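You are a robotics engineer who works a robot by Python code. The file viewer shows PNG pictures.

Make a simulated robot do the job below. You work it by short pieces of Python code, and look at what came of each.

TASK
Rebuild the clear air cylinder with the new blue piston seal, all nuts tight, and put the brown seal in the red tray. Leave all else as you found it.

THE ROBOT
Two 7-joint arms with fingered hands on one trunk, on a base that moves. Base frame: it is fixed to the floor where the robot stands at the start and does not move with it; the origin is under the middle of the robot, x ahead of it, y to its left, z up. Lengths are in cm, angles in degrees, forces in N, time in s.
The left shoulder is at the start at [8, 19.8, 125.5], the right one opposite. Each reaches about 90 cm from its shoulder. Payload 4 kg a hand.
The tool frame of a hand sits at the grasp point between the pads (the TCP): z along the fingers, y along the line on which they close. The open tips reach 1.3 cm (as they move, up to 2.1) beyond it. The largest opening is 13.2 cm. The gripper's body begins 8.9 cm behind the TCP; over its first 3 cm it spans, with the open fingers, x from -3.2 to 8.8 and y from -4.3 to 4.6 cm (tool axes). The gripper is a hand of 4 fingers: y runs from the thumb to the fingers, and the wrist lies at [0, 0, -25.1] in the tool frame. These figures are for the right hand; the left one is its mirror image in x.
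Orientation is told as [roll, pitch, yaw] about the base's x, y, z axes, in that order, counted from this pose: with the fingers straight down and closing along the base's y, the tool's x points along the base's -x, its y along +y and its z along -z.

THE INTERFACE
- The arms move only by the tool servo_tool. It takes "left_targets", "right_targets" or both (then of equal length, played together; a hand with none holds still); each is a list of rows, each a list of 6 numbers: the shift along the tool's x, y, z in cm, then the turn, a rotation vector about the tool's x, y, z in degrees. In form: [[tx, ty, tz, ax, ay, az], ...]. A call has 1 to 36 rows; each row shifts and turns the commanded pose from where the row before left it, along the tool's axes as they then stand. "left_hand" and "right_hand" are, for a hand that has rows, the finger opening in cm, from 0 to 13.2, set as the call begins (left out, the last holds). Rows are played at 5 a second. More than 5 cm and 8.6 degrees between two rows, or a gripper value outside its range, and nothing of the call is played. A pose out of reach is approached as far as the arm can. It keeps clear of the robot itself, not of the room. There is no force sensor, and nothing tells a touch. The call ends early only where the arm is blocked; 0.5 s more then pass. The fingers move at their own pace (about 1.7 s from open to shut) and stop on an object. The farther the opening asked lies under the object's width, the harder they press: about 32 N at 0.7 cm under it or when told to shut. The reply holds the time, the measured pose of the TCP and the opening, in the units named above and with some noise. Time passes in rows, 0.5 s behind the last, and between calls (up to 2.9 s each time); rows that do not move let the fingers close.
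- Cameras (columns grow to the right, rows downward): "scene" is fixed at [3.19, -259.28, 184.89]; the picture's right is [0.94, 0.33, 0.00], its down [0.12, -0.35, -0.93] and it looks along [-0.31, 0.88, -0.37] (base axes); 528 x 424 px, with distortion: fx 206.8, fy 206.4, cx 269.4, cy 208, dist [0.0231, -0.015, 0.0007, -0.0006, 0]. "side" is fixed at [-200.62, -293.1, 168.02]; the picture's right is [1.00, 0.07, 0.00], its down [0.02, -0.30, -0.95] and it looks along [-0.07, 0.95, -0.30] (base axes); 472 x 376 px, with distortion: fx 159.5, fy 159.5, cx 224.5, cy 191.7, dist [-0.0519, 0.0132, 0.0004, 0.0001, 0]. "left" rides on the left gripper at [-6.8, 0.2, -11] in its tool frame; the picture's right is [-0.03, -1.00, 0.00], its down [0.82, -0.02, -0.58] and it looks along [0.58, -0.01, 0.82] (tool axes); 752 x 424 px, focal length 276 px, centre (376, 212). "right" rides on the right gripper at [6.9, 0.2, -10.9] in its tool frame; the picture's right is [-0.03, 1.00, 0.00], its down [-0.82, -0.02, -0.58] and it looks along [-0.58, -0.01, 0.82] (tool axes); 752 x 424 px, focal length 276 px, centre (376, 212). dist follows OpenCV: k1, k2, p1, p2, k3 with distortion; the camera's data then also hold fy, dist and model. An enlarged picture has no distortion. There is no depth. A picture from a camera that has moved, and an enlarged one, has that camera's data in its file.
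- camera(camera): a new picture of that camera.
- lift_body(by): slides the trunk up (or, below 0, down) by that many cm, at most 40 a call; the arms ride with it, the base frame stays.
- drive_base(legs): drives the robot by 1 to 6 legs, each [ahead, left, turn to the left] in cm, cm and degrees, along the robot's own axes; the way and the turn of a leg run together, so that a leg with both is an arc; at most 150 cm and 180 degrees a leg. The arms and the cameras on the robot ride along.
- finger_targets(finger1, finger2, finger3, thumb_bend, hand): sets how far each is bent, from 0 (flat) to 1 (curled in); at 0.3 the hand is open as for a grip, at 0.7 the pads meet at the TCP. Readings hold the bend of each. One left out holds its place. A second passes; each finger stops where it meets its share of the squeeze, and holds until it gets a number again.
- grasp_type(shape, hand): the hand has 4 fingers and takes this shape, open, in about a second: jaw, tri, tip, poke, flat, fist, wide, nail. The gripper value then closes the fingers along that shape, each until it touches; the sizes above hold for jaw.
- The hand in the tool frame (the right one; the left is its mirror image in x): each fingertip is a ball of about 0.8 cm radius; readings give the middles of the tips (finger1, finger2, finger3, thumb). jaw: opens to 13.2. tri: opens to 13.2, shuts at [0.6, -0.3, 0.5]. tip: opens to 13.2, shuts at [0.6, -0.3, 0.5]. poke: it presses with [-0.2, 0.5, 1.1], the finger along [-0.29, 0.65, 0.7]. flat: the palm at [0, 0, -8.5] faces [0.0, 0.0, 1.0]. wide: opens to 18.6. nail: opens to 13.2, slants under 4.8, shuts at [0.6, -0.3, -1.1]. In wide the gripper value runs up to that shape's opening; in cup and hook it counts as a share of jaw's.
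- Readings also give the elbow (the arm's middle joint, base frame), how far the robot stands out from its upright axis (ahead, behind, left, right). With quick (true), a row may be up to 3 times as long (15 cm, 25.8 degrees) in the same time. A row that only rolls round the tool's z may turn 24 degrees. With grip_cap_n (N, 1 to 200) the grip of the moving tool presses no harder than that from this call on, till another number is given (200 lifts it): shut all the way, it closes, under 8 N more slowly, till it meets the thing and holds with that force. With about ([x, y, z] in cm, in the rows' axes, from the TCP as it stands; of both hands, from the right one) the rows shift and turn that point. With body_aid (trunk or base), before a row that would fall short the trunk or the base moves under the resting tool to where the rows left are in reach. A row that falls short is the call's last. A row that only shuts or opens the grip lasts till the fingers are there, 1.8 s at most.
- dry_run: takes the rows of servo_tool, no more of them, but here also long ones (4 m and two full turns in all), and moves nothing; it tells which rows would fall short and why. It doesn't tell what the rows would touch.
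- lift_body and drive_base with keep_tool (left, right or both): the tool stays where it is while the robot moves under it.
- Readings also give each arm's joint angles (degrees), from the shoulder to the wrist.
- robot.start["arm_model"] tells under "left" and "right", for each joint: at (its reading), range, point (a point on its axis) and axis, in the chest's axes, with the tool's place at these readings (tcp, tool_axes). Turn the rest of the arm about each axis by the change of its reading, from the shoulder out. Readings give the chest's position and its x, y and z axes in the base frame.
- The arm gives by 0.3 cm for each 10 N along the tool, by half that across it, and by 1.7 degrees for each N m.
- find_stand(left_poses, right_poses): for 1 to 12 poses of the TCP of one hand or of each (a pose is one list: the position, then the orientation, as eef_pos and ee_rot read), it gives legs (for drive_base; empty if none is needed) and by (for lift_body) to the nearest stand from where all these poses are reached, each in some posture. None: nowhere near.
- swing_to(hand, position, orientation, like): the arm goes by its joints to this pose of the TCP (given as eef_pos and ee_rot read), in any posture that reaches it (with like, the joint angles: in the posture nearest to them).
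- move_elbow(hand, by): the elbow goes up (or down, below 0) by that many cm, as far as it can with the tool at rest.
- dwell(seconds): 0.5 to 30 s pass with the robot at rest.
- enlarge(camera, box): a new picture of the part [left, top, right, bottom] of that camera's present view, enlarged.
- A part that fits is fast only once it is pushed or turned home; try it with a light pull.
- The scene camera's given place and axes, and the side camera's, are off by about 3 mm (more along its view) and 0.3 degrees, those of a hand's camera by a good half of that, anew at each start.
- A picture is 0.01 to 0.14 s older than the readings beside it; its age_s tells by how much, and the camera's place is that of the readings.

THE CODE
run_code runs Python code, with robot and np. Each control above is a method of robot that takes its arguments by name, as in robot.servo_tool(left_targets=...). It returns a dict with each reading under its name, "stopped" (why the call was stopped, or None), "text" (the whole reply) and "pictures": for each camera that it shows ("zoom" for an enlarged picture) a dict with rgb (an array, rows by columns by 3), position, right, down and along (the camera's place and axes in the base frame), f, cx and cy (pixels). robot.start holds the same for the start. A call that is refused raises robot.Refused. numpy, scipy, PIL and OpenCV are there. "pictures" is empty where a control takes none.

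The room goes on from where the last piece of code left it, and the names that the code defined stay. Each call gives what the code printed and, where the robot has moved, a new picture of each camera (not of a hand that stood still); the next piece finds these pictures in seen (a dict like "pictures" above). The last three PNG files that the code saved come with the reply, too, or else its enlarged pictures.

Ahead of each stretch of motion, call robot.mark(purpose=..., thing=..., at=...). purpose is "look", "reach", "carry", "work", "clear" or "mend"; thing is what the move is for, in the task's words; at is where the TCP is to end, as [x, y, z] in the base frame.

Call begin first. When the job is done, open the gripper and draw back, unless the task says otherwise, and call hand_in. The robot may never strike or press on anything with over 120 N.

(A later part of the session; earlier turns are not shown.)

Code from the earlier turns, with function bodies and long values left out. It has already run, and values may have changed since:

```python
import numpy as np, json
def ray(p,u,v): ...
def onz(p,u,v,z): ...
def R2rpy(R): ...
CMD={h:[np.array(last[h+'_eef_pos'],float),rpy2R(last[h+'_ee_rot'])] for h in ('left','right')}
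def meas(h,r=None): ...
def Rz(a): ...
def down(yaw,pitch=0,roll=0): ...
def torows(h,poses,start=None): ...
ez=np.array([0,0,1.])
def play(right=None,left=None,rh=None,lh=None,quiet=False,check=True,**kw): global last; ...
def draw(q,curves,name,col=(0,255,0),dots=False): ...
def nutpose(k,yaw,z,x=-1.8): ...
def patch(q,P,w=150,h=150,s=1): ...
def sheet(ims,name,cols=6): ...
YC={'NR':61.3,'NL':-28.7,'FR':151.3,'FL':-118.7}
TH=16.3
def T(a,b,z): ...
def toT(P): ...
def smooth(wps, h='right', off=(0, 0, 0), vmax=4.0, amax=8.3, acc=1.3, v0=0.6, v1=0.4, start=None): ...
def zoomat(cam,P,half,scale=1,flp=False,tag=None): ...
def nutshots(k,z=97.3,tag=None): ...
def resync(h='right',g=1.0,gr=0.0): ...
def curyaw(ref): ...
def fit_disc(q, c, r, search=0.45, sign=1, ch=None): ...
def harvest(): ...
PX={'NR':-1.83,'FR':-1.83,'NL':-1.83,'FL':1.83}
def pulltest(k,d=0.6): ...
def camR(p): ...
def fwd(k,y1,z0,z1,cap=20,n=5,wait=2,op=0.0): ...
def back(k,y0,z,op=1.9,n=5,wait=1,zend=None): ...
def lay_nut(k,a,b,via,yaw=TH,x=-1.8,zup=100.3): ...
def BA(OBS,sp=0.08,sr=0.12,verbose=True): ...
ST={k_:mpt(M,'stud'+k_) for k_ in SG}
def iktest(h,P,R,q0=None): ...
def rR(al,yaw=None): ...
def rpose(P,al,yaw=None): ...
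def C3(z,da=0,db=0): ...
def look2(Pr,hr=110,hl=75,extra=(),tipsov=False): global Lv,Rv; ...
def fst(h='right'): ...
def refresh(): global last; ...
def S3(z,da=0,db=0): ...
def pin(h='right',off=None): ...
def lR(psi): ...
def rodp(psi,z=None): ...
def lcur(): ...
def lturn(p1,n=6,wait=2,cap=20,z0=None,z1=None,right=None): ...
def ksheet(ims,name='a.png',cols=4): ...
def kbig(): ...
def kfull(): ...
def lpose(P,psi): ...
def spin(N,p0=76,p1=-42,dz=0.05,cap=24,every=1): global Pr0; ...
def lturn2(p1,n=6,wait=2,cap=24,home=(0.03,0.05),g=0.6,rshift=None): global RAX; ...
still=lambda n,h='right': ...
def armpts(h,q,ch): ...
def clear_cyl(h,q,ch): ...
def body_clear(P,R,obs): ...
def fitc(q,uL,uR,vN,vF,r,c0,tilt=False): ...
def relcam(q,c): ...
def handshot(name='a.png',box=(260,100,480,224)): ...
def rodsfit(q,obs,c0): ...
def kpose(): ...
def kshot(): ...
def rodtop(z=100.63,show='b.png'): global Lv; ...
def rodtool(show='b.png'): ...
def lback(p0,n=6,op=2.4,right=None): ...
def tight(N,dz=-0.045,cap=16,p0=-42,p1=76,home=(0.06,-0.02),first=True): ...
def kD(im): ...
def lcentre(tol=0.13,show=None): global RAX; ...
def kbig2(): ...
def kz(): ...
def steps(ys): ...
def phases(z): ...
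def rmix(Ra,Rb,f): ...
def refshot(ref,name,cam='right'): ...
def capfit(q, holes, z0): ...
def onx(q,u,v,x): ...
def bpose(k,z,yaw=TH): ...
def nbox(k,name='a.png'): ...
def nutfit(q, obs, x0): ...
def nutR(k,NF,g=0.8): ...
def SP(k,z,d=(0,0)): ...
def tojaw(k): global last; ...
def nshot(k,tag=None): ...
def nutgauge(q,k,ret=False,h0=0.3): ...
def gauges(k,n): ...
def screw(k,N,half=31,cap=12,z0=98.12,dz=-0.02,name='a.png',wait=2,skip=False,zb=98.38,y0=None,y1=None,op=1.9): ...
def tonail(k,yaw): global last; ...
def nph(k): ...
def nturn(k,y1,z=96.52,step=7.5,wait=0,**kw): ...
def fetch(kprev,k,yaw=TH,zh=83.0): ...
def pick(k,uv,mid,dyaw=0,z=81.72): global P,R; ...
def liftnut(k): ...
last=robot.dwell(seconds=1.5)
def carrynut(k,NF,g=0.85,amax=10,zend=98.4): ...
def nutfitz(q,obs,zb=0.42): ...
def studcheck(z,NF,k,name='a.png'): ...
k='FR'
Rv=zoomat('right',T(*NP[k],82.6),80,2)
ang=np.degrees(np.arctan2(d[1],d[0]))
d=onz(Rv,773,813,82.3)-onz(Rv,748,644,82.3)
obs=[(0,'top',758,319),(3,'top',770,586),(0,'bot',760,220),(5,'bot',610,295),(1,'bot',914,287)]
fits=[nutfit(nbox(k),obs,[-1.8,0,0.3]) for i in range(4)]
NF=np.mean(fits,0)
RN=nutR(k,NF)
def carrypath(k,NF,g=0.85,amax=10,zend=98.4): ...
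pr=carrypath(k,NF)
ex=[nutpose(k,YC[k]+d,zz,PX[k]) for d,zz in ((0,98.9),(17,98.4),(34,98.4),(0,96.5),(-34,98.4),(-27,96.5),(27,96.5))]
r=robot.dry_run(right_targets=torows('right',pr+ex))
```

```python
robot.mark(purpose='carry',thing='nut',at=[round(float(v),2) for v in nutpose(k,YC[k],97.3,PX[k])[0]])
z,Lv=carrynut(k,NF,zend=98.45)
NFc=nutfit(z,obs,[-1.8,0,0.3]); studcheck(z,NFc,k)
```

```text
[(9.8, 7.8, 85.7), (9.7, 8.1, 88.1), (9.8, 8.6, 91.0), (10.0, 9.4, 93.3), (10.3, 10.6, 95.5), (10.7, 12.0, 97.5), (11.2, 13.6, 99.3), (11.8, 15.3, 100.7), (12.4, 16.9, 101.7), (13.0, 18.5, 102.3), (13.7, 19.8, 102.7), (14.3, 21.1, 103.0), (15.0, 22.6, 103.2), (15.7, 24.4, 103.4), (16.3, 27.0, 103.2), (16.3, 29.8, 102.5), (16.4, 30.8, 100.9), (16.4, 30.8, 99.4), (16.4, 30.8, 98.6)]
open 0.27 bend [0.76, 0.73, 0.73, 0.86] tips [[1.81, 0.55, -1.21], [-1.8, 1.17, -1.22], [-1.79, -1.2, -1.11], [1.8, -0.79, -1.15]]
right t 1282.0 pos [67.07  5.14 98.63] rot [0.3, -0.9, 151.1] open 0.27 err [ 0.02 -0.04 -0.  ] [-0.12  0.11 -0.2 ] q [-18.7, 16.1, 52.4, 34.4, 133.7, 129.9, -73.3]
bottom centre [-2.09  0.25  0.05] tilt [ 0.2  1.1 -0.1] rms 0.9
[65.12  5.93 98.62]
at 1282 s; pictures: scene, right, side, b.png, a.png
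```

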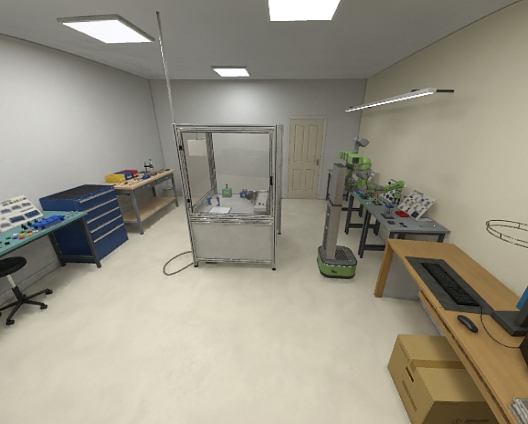

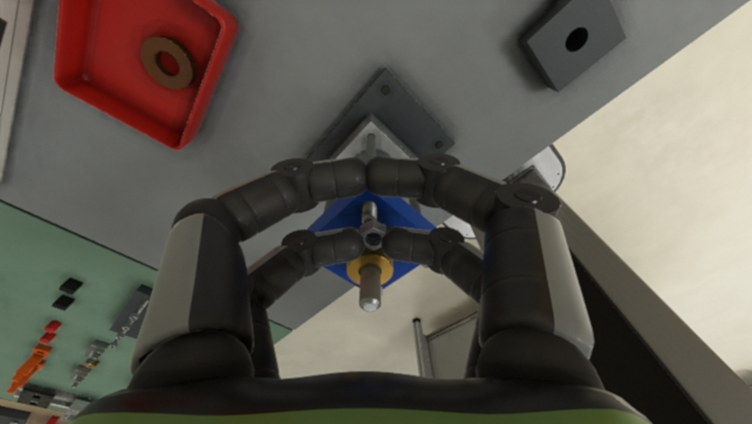

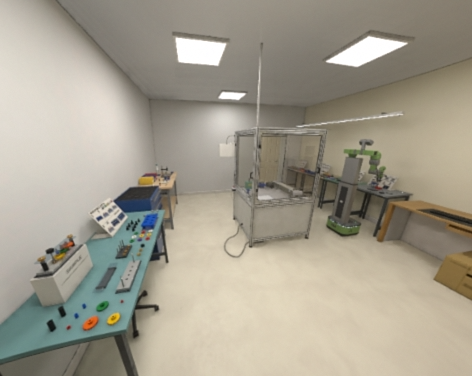

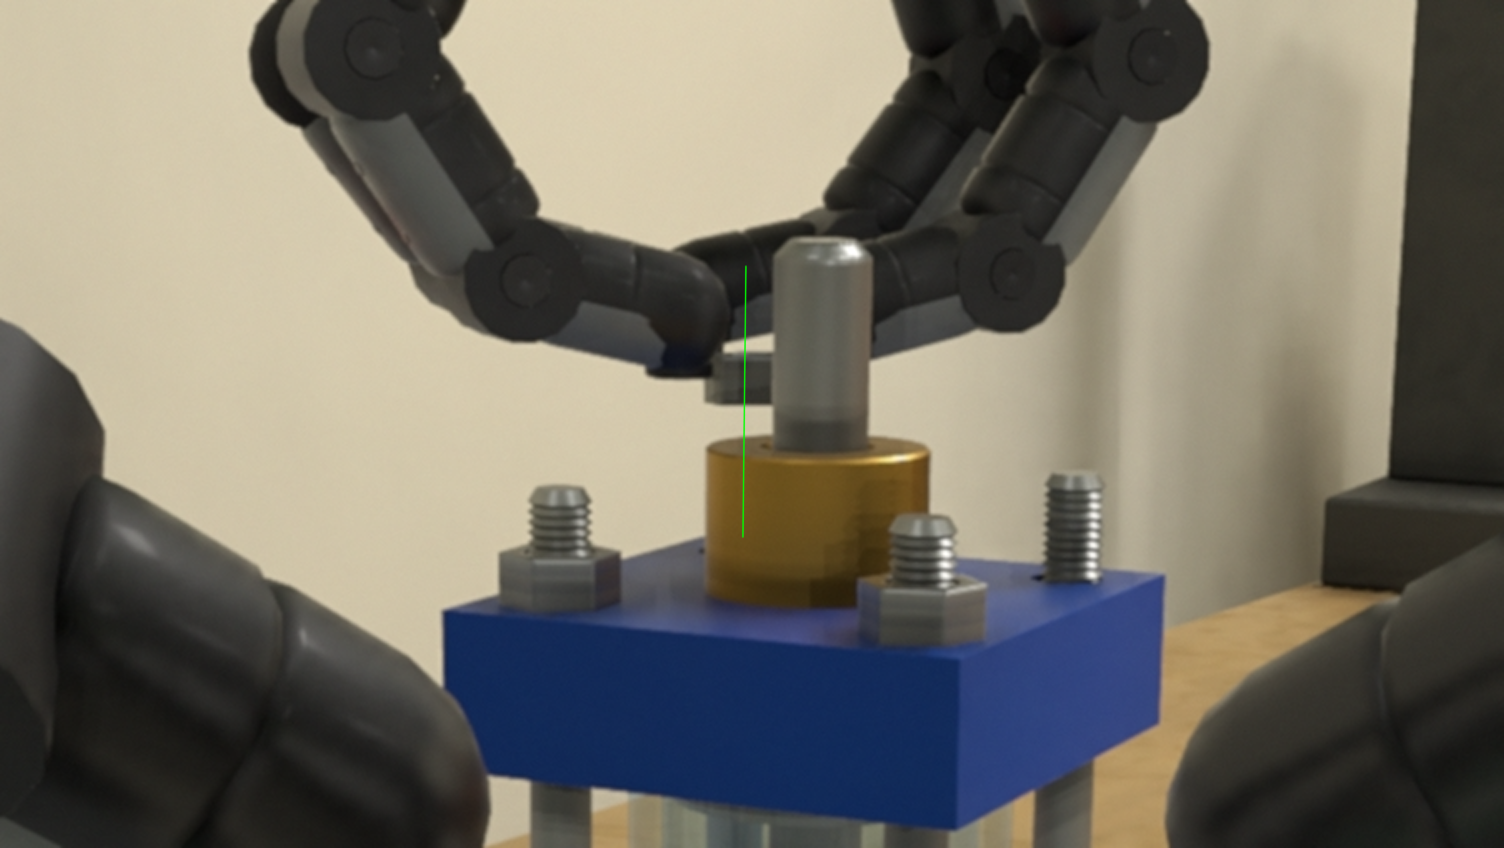

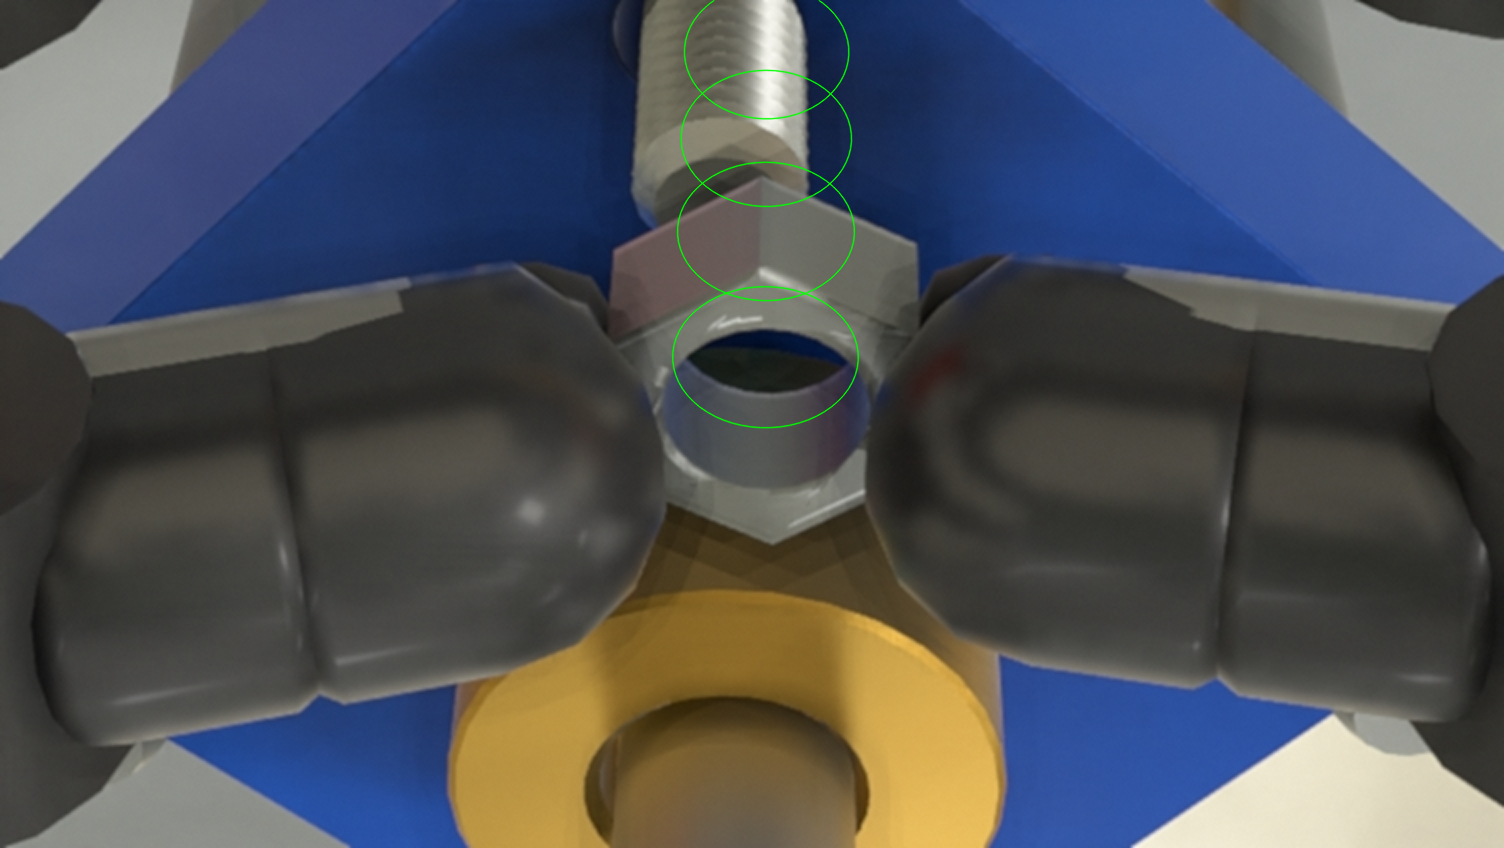

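```python
obs=[(0,'top',762,272),(3,'top',773,544),(0,'bot',762,177),(5,'bot',615,250),(1,'bot',917,245)]
NFc=nutfit(z,obs,[-1.8,0,0.3]); P,R=meas('right'); Nw=P+R@NFc[:3]; Dl=down(YC[k])
Sw=onz(z,720,187,97.58); print(Nw,Sw,ST[k],Dl.T@(Sw-Nw))
print('camera in tool',R.T@(z['position']-P))
th=np.linspace(0,2*np.pi,60)
draw(z,[np.array([np.r_[Sw[:2],h]+np.array([r*np.cos(t),r*np.sin(t),0]) for t in th]) for r,h in ((.4,97.58),(.3,97.75),(.4,96.35))],'a.png')
# side view: heights of the nut's bottom edge and of the nails
o,d=ray(Lv,745,403); s=np.linalg.norm(Nw[:2]-o[:2])/np.linalg.norm(d[:2]); print('nut bottom (side)',o+d*(s-0.7/np.linalg.norm(d[:2])))
for kk,uv in (('NR',(1075,473)),('FL',(561,488)),('NL',(923,517))):
    o,d=ray(Lv,*uv); s=np.linalg.norm(ST[kk][:2]-o[:2])/np.linalg.norm(d[:2]); print(kk,(o+d*s).round(2),ST[kk])
```

```text
bottom centre [-1.97  0.27  0.19] tilt [-0.1  0.6 -0. ] rms 1.0
[65.21  5.86 98.47] [65.34  6.04 97.58] [65.45  6.21 97.75] [ 0.02 -0.22  0.89]
camera in tool [  7.04   0.63 -10.89]
nut bottom (side) [65.03  6.64 98.26]
NR [60.87  4.91 97.59] [60.82  4.87 97.75]
FL [64.14 10.87 97.59] [64.11 10.84 97.75]
NL [59.54  9.55 97.6 ] [59.48  9.5  97.75]
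at 1282 s; pictures: a.png
```

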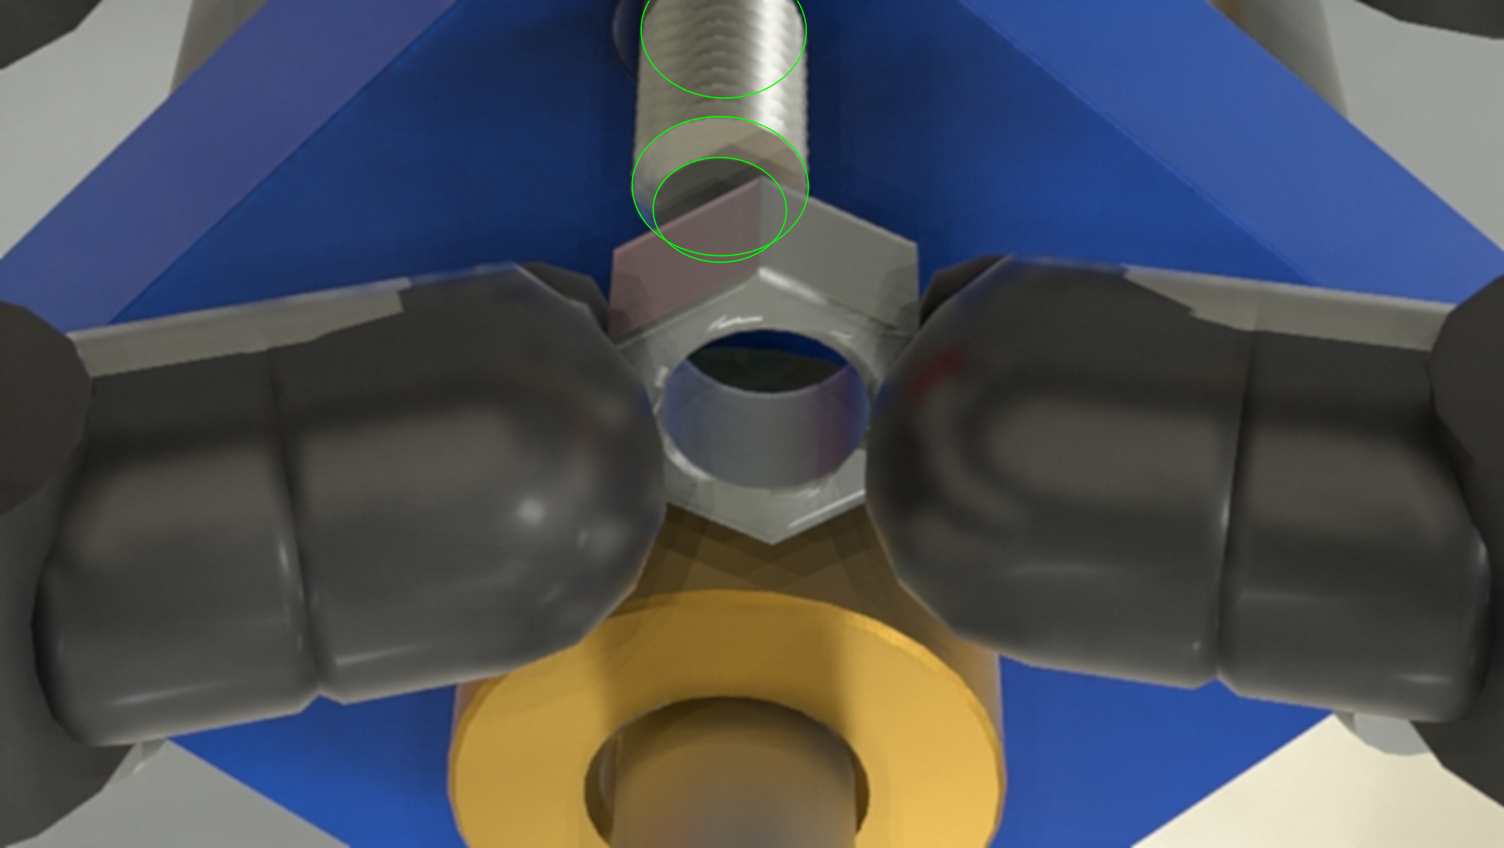

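```python
Pc,Rc=CMD['right']; d=Dl@np.array([0.04,-0.22,0])
play(right=[(Pc+d*f-ez*h,Rc) for f,h in ((.7,0.1),(1,0.3),(1,0.5),(1,0.72),(1,0.97),(1,1.22),(1,1.42))],check=False,quiet=True); fst()
z=nbox(k)
```

```text
open 0.26 bend [0.76, 0.73, 0.73, 0.86] tips [[1.81, 0.55, -1.21], [-1.73, 1.12, -1.18], [-1.79, -1.2, -1.11], [1.8, -0.79, -1.15]]
right t 1284.2 pos [67.24  5.22 97.2 ] rot [0.2, -0.7, 151.1] open 0.26 err [ 0.05 -0.13 -0.01] [-0.13 -0.12 -0.2 ] q [-18.7, 16.6, 49.7, 35.0, 135.4, 127.2, -71.5]
at 1284 s; pictures: scene, right, side, a.png
```

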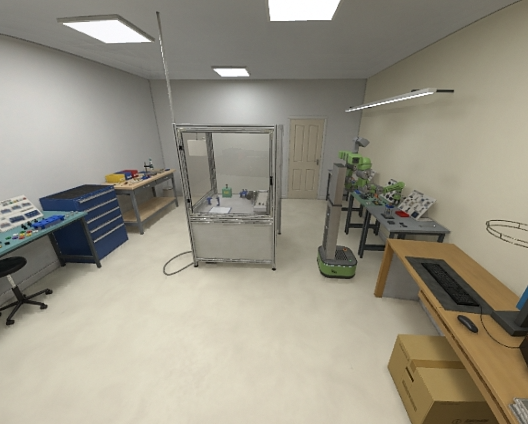

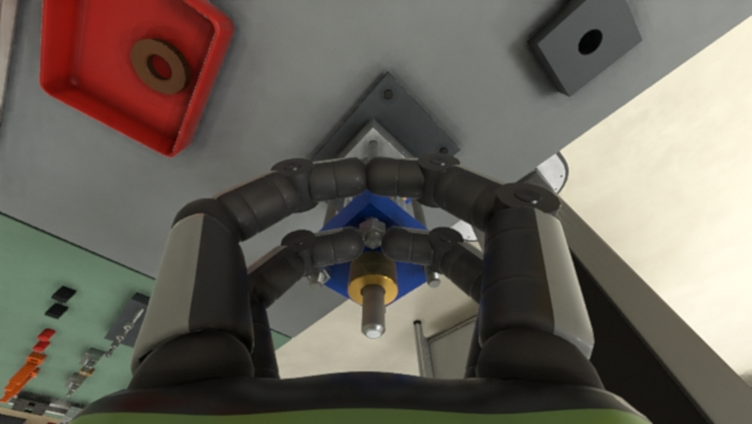

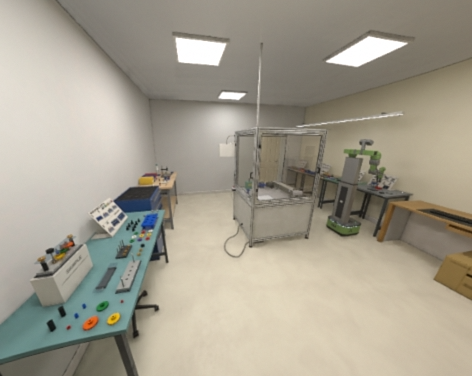

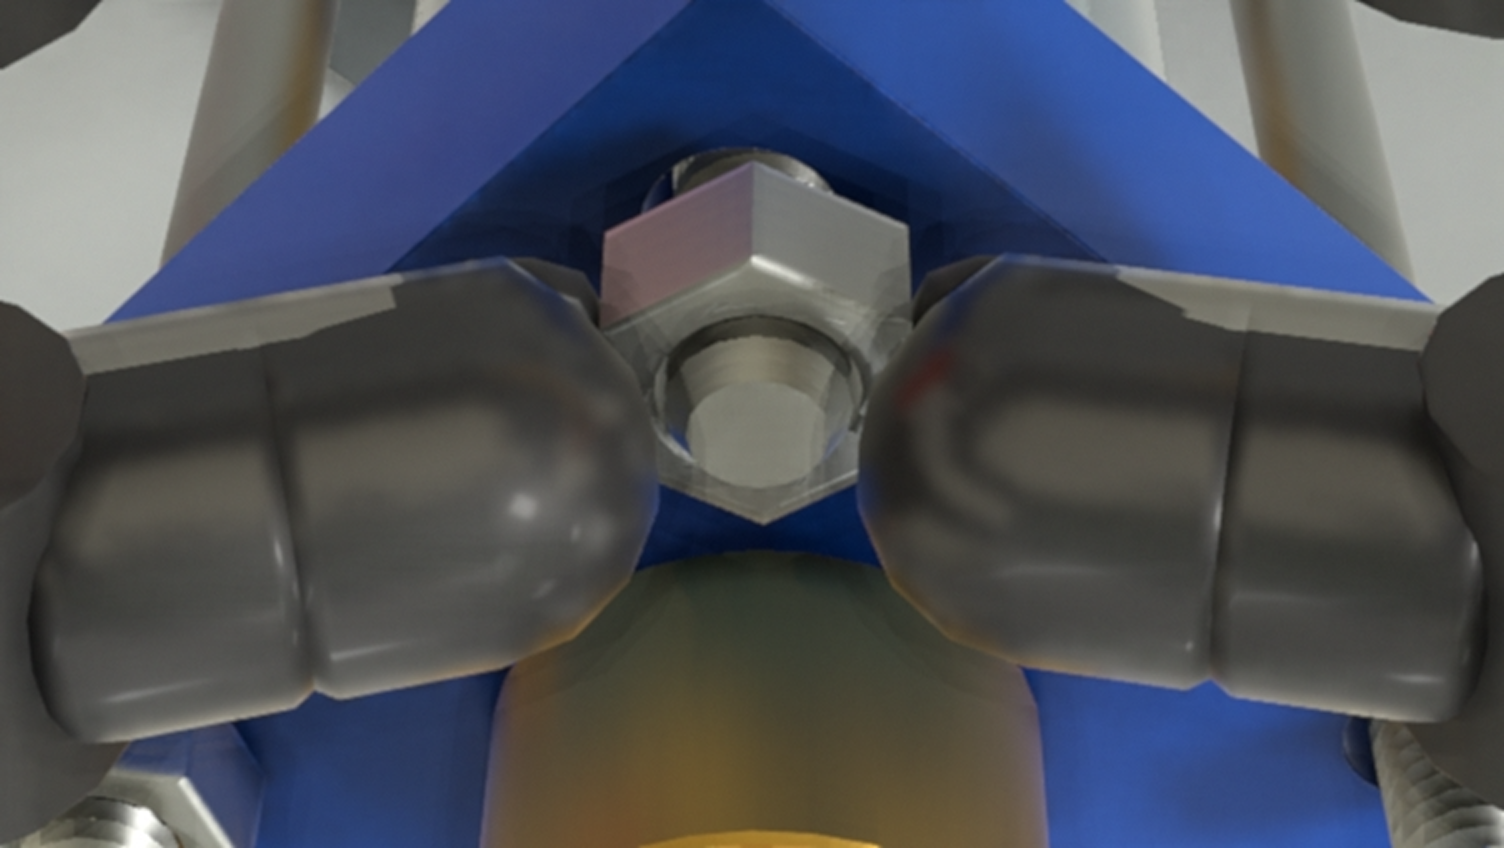

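```python
tojaw(k)
screw(k,9,half=31,cap=12,z0=98.1,y0=YC[k]); gauges(k,9)
```

```text
0 dt 1.0 1.9 back [-0.02 -0.19 -0.01] err [-0.09 -0.05 -0.04] yaw 120.0 tips 0.89 -1.41
1 dt 1.2 2.4 back [ 0.01 -0.   -0.18] err [-0.12  0.06  0.  ] yaw 120.1 tips 0.92 -1.3
2 dt 1.1 2.1 back [-0.06  0.06  0.18] err [-0.09  0.03  0.14] yaw 119.9 tips 0.98 -1.34
3 dt 1.2 2.2 back [-0.05  0.02 -0.04] err [-0.15  0.1  -0.03] yaw 120.0 tips 1.11 -1.31
4 dt 1.8 2.5 back [-0.16  0.15  0.16] err [-0.19  0.08 -0.04] yaw 119.9 tips 1.0 -1.44
5 dt 1.4 3.0 back [ 0.01 -0.22 -0.14] err [-0.1  -0.07 -0.01] yaw 119.9 tips 0.97 -1.22
6 dt 1.5 2.0 back [-0.11 -0.1   0.01] err [-0.05 -0.04 -0.18] yaw 120.4 tips 1.14 -1.09
7 dt 1.4 2.6 back [ 0.12 -0.04  0.02] err [ 0.1   0.1  -0.02] yaw 120.0 tips 1.28 -1.22
8 dt 1.3 2.4 back [-0.12  0.08 -0.05] err [ 0.06  0.1  -0.12] yaw 120.1 tips 1.2 -1.2
[(0.526, 14.585, -0.002), (0.515, 53.659, -0.011), (0.497, 54.839, -0.007), (0.479, 55.473, -0.006), (0.465, 49.365, -0.007), (0.448, 46.88, -0.002), (0.433, 46.844, -0.014), (0.409, 49.908, -0.002), (0.386, 54.816, -0.009)]
at 1323 s; pictures: scene, right, side, a.png
```

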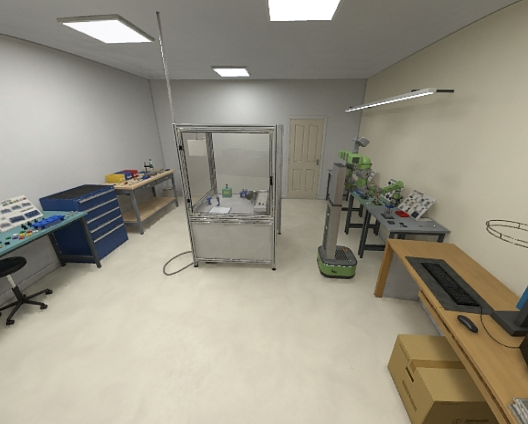

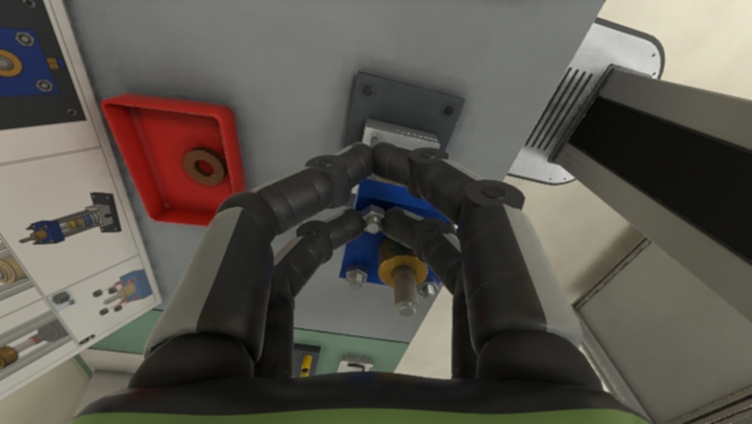

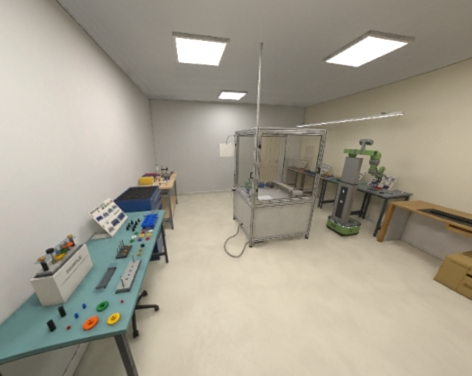

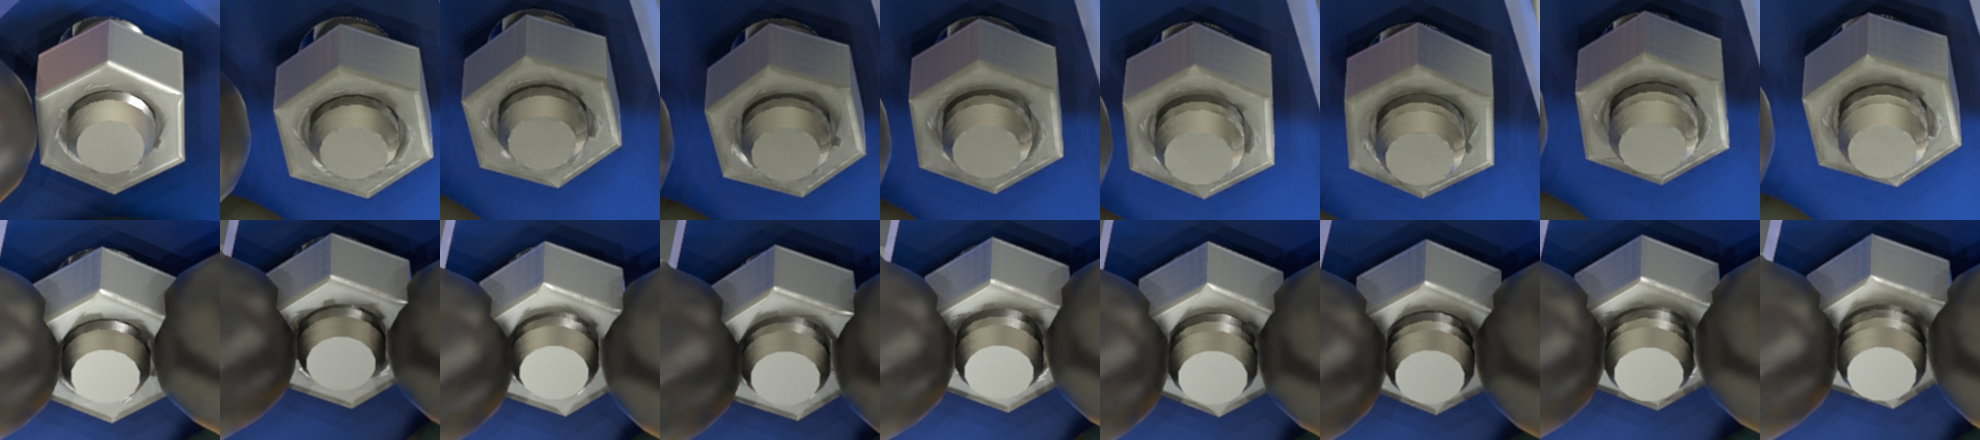

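```python
screw(k,7,half=31,cap=12,z0=98.05,name='b.png'); gauges(k,7)
screw(k,7,half=32,cap=12,z0=98.02); gauges(k,7)
```

```text
0 dt 1.4 2.6 back [ 0.    0.08 -0.18] err [-0.12  0.14 -0.11] yaw 119.9 tips 1.17 -1.25
1 dt 1.4 2.5 back [0.09 0.03 0.1 ] err [-0.07 -0.    0.04] yaw 120.1 tips 1.08 -1.29
2 dt 1.2 2.0 back [-0.11  0.05 -0.24] err [ 0.03  0.04 -0.02] yaw 120.1 tips 1.09 -1.18
3 dt 1.2 2.3 back [-0.04  0.06  0.04] err [-0.02  0.13  0.3 ] yaw 120.3 tips 0.77 -0.91
4 dt 1.3 2.5 back [-0.04 -0.07 -0.02] err [0.07 0.09 0.43] yaw 120.2 tips 0.69 -0.78
5 dt 1.1 2.1 back [-0.01  0.05 -0.01] err [ 0.03 -0.16  0.38] yaw 120.2 tips 0.78 -0.92
6 dt 1.3 2.5 back [0.09 0.05 0.11] err [-0.06 -0.02  0.33] yaw 120.4 tips 0.78 -0.91
[(0.369, 49.543, -0.007), (0.351, 50.893, -0.005), (0.333, 55.665, -0.007), (0.305, 49.629, -0.002), (0.284, 46.432, -0.01), (0.266, 55.337, -0.009), (0.25, 47.049, -0.005)]
0 dt 1.4 2.1 back [-0.02 -0.14 -0.02] err [-0.01  0.03  0.4 ] yaw 119.2 tips 0.65 -0.87
1 dt 1.7 2.0 back [-0.07 -0.01 -0.07] err [0.12 0.18 0.24] yaw 119.2 tips 0.85 -0.91
2 dt 1.6 2.2 back [ 0.04 -0.03 -0.02] err [0.05 0.08 0.37] yaw 119.2 tips 0.81 -0.81
3 dt 1.7 2.7 back [ 0.04 -0.03 -0.12] err [-0.02  0.02  0.37] yaw 119.6 tips 0.74 -0.91
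4 dt 1.3 2.5 back [-0.08  0.02  0.06] err [0.03 0.23 0.33] yaw 119.2 tips 0.79 -0.86
5 dt 1.9 2.6 back [-0.12  0.05 -0.12] err [0.05 0.03 0.24] yaw 119.2 tips 0.96 -0.89
6 dt 1.3 2.3 back [-0.04  0.21 -0.02] err [0.06 0.1  0.27] yaw 119.1 tips 0.86 -0.78
[(0.233, 49.855, -0.001), (0.223, 49.424, -0.006), (0.19, 44.369, -0.011), (0.153, 53.623, 0.009), (0.164, 57.734, -0.005), (0.147, 55.718, 0.006), (0.132, 51.469, 0.001)]
at 1376 s; pictures: scene, side, b.png, a.png
```

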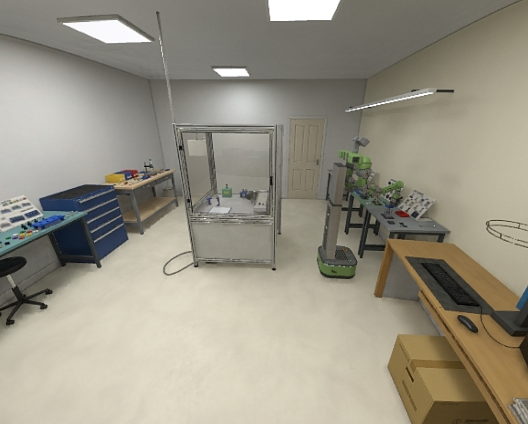

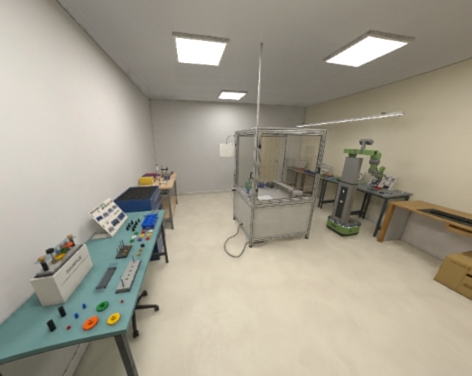

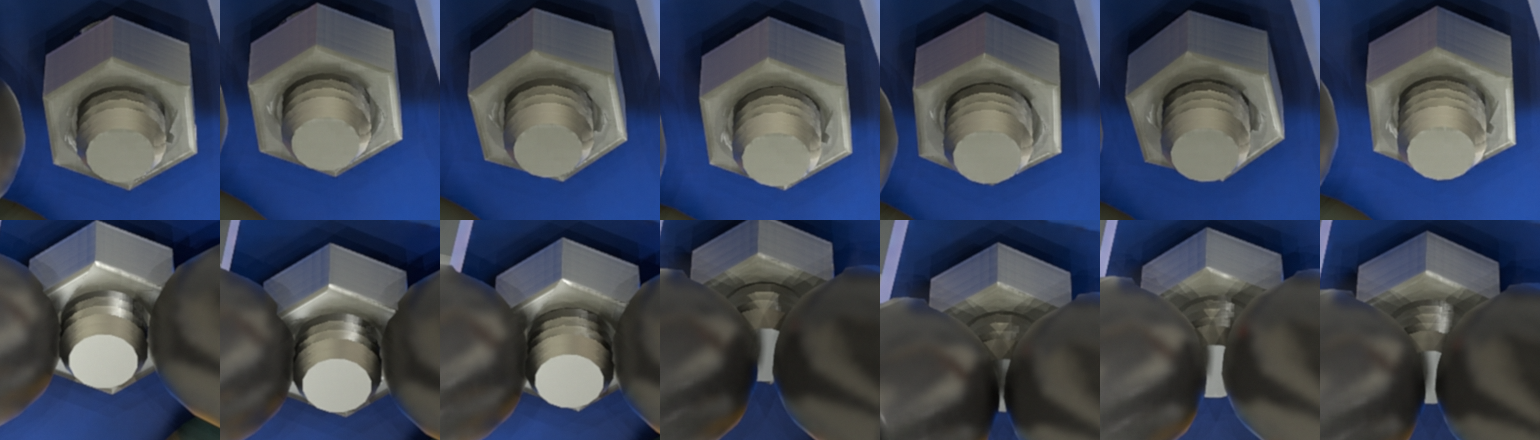

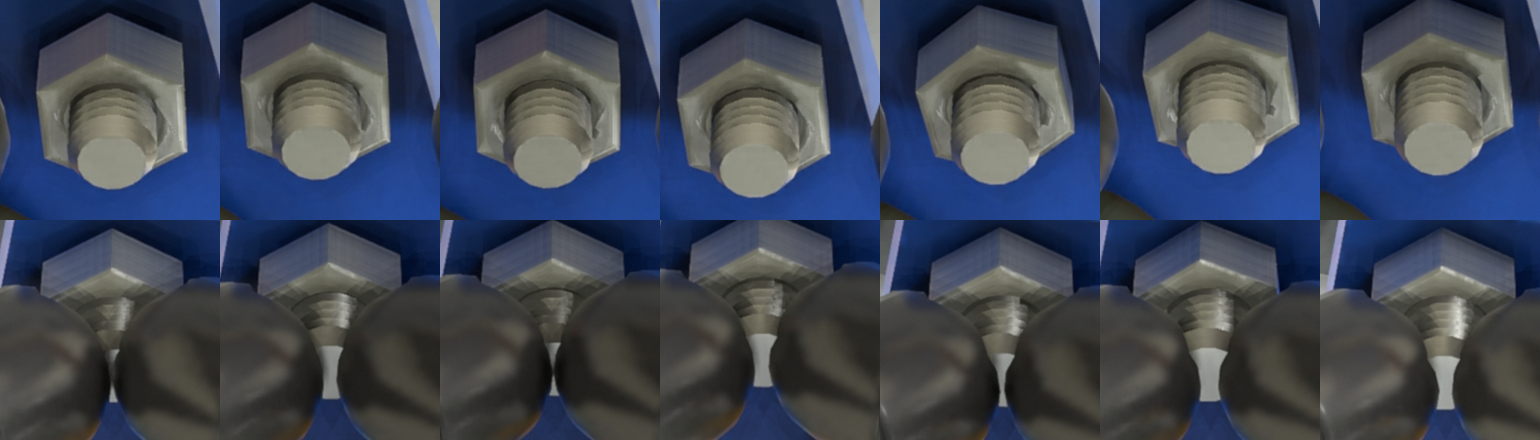

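```python
def nailrun(k,N,cap,first=True,name='a.png'):
    sh=[]
    for i in range(N):
        if i>0 or not first:
            nturn(k,YC[k]+26,z=96.58,step=18,wait=1,rh=2.2); resync(g=0.45)
        q=nph(k); g0=nutgauge(q,k)[:2]; sh.append(patch(q,np.r_[ST[k][:2],97.1],260,260,1.0))
        nturn(k,YC[k]-26,step=10.5,wait=3,rh=0.0,grip_cap_n=cap)
        q=nph(k); g=nutgauge(q,k)[:2]; sh.append(patch(q,np.r_[ST[k][:2],97.1],260,260,1.0))
        lag=(g[1]-(15.0+curyaw(YC[k])-YC[k])+15)%60-15
        print(i,g0,g,'hand leads by %.0f'%lag)
        if lag>11: break
    sheet(sh,name,cols=len(sh)); return g[1]
robot.mark(purpose='work',thing='nut',at=[round(float(v),2) for v in nutpose(k,YC[k]-26,96.52,PX[k])[0]])
tonail(k,YC[k]+26)
ph=nailrun(k,4,12)
```

```text
yaw [-0.1, -0.1, 125.1] err [-0.12  0.1   0.06] tips [-1.72  1.09 -1.07] [-1.74 -1.46 -1.16]
0 (0.12, 1.379) (0.082, 8.758) hand leads by 20
at 1385 s; pictures: scene, right, side, a.png
```

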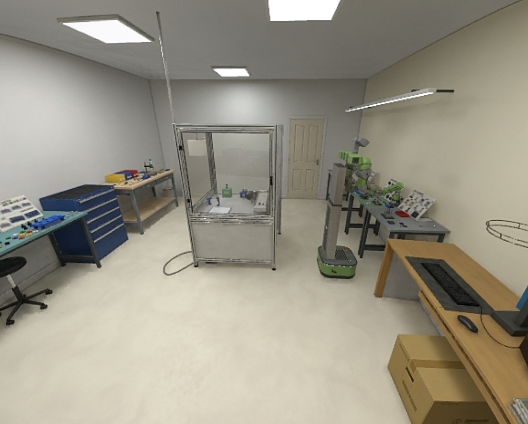

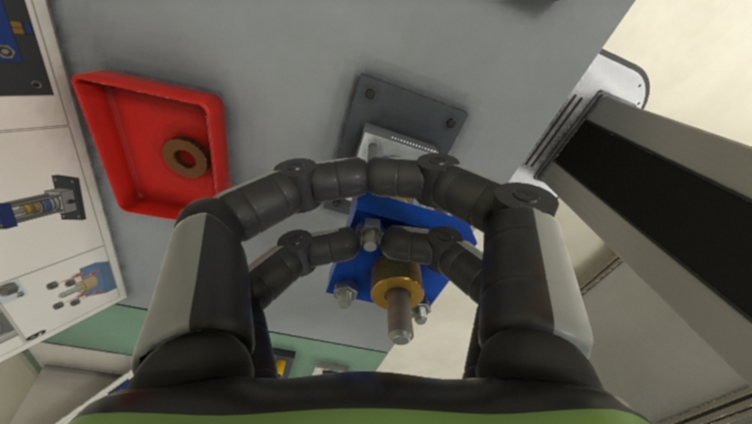

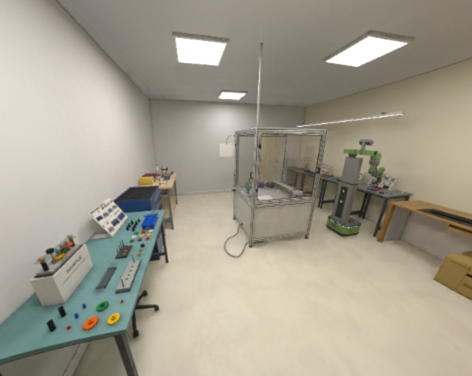

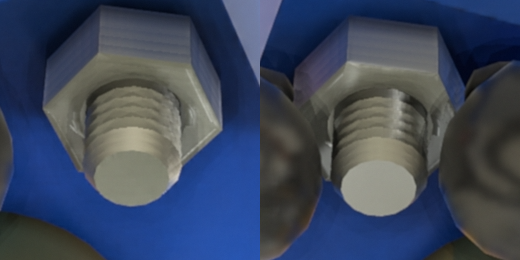

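```python
def nailrun(k,N,cap,ph,first=False,name='a.png',end=-26):
    sh=[]
    for i in range(N):
        rel=(ph-15+14)%60-14          # yaw offset from YC at which the flats are square, -14..46
        y0=min(rel,26)
        if i>0 or not first:
            nturn(k,YC[k]+y0,z=96.58,step=18,wait=1,rh=2.2); resync(g=0.45)
        y0=curyaw(YC[k])-YC[k]
        q=nph(k); g0=nutgauge(q,k)[:2]; sh.append(patch(q,np.r_[ST[k][:2],97.1],260,260,1.0))
        nturn(k,YC[k]+end,step=9,wait=3,rh=0.0,grip_cap_n=cap)
        q=nph(k); g=nutgauge(q,k)[:2]; sh.append(patch(q,np.r_[ST[k][:2],97.1],260,260,1.0))
        gain=(g0[1]-g[1]+4)%60-4; ph=g[1]
        print(i,g0,g,'hand turned %.0f, nut %.0f'%(y0-end,gain))
        if y0-end-gain>8: break
    sheet(sh,name,cols=len(sh)); return ph
ph=nailrun(k,3,12,ph)
```

```text
yaw [0.0, 0.1, 145.0] err [ 0.08  0.06 -0.01] tips [-1.84  1.91 -1.15] [-1.75 -2.05 -1.08]
yaw [0.0, 0.1, 125.1] err [-0.21 -0.03  0.19] tips [-1.87  0.94 -1.13] [-1.75 -1.27 -1.03]
0 (0.105, 7.31) (0.096, 47.332) hand turned 20, nut 20
yaw [0.2, -0.2, 177.3] err [-0.05 -0.09 -0.13] tips [-1.81  1.88 -1.06] [-1.87 -1.98 -0.95]
yaw [-0.2, -0.1, 125.0] err [-0.27  0.06  0.19] tips [-1.74  1.18 -1.16] [-1.76 -1.43 -0.97]
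1 (0.087, 50.085) (0.072, 57.855) hand turned 52, nut 52
yaw [0.1, 0.0, 177.2] err [-0.06 -0.01 -0.05] tips [-1.77  1.87 -1.1 ] [-1.81 -1.88 -1.07]
yaw [0.1, -0.2, 125.0] err [ 0.05 -0.12  0.14] tips [-1.79  1.01 -1.1 ] [-1.78 -1.3  -1.1 ]
2 (0.097, 57.765) (0.065, 48.511) hand turned 52, nut 9
at 1400 s; pictures: scene, side, a.png
```

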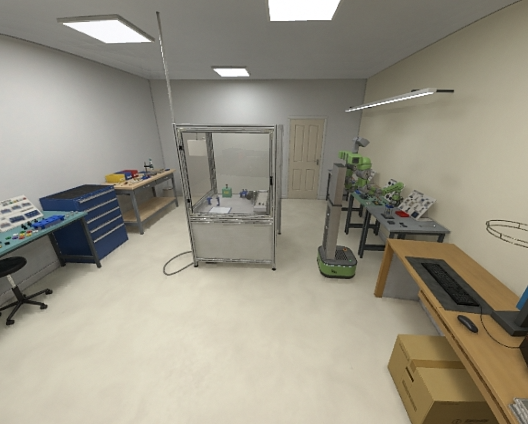

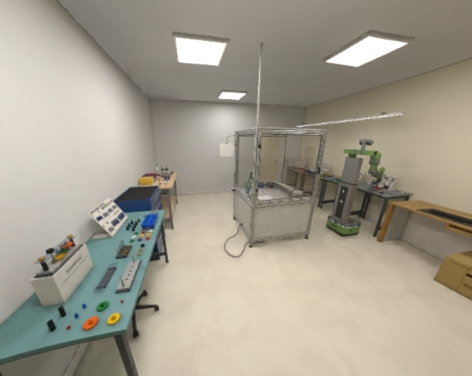

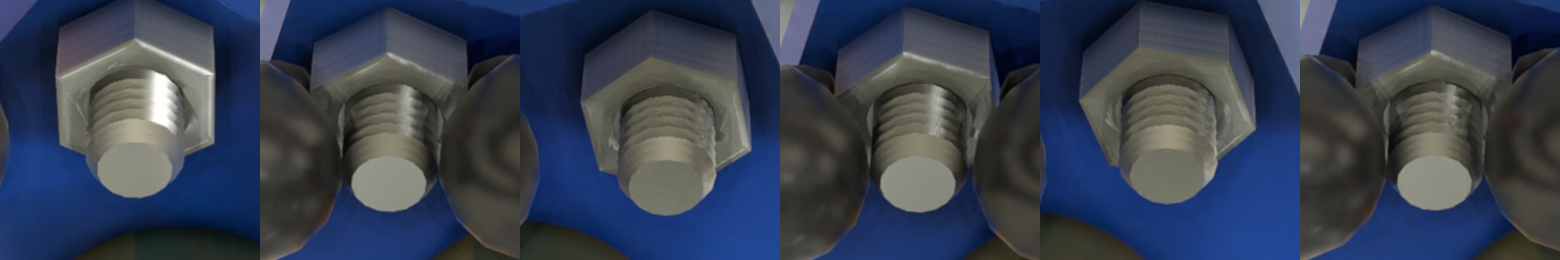

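```python
nturn(k,YC[k]+26,z=96.58,step=18,wait=1,rh=2.2); resync(g=0.45)
print(nutgauge(nph(k),k)[:2])
nturn(k,YC[k]+6,step=7,wait=3,rh=0.0,grip_cap_n=200)
q=nph(k); print(nutgauge(q,k)[:2],'square would be',(15+6)%60); draw(q,[],'a.png')
```

```text
yaw [-0.1, -0.1, 177.1] err [ 0.11 -0.17  0.13] tips [-1.78  1.95 -1.07] [-1.85 -1.86 -1.21]
(0.074, 49.792)
yaw [0.0, 0.0, 157.2] err [ 0.03 -0.13  0.15] tips [-1.78  1.02 -1.09] [-1.78 -1.36 -1.13]
(-0.145, 27.285) square would be 21
at 1405 s; pictures: scene, right, side, a.png
```

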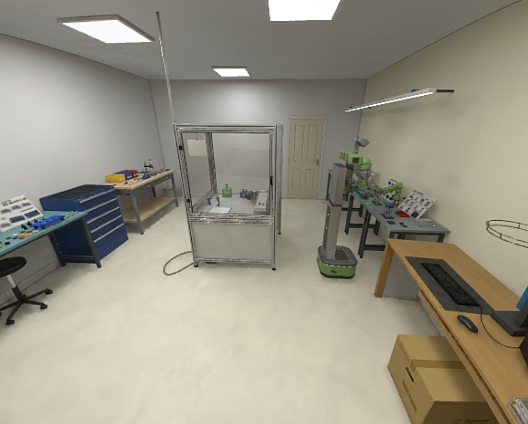

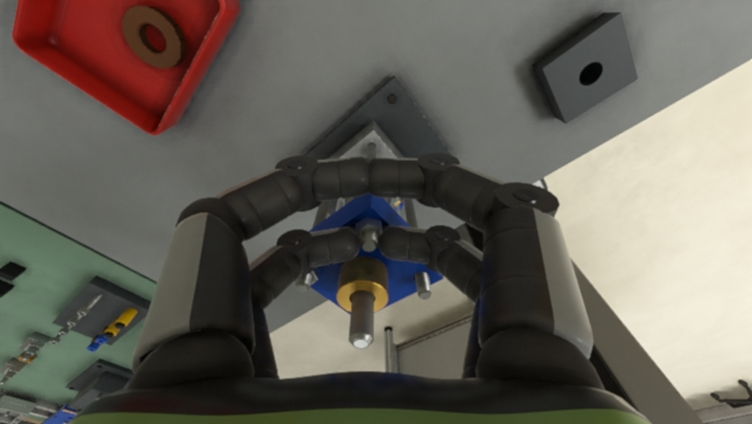

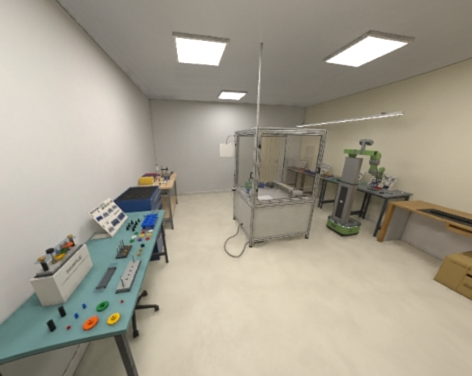

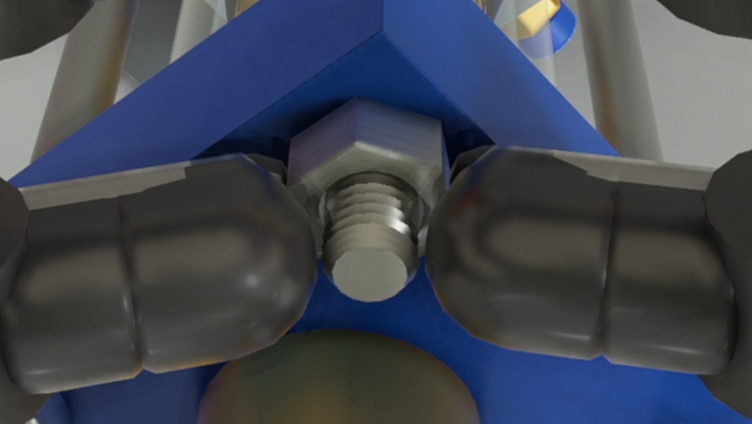

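```python
nturn(k,YC[k]-22,step=7)
q=nph(k); print(nutgauge(q,k)[:2],'square would be',(15-22)%60); draw(q,[],'a.png')
```

```text
yaw [0.3, 0.0, 129.4] err [-0.16 -0.12  0.15] tips [-1.78  1.02 -1.09] [-1.78 -1.36 -1.13]
(0.445, 2.915) square would be 53
at 1406 s; pictures: scene, right, side, a.png
```

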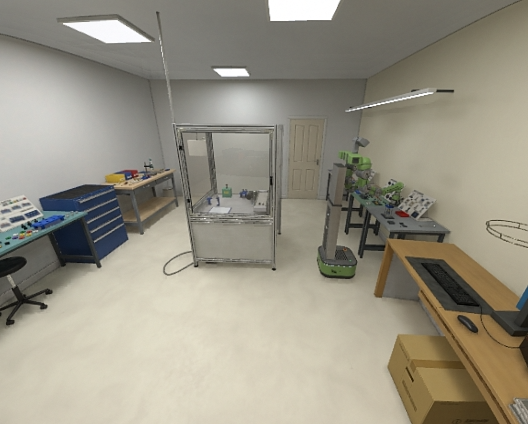

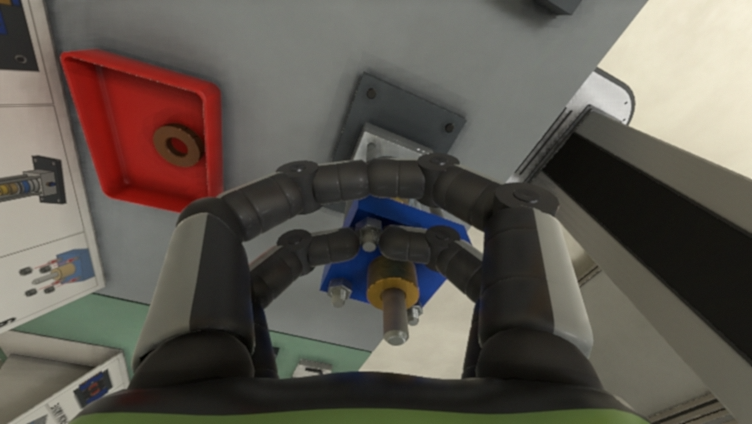

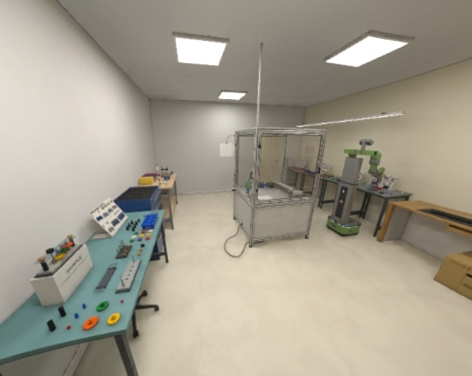

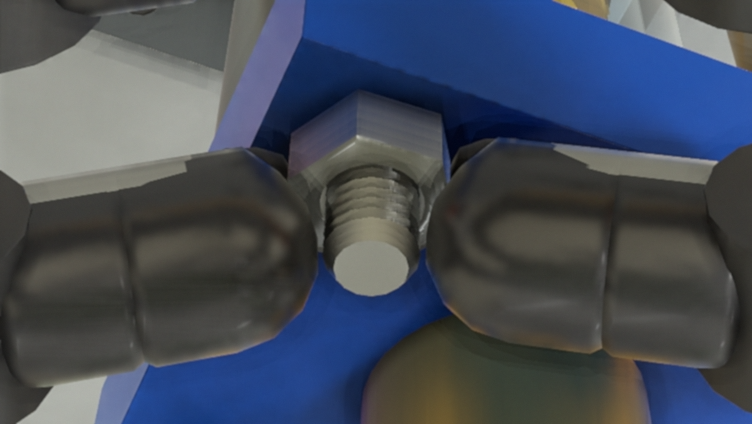

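```python
nturn(k,YC[k]-27,step=7)
nturn(k,YC[k]+27,z=96.58,step=18,wait=1,rh=2.2); resync(g=0.45)
q=nph(k); print(nutgauge(q,k)[:2]); draw(q,[],'b.png')
nturn(k,YC[k]+0,step=7,wait=3,rh=0.0,grip_cap_n=200)
q=nph(k); print(nutgauge(q,k)[:2],'square would be',(15+0)%60); draw(q,[],'a.png')
```

```text
yaw [0.1, 0.0, 124.6] err [-0.16 -0.02  0.06] tips [-1.78  1.02 -1.09] [-1.78 -1.36 -1.13]
yaw [0.3, -0.2, 178.6] err [-0.05 -0.02  0.06] tips [-1.75  1.95 -1.08] [-1.81 -1.89 -1.01]
(0.068, 59.088)
yaw [0.0, -0.2, 151.3] err [ 0.06 -0.    0.16] tips [-1.79  1.15 -1.09] [-1.74 -1.29 -1.06]
(0.046, 52.858) square would be 15
at 1411 s; pictures: scene, right, side, b.png, a.png
```

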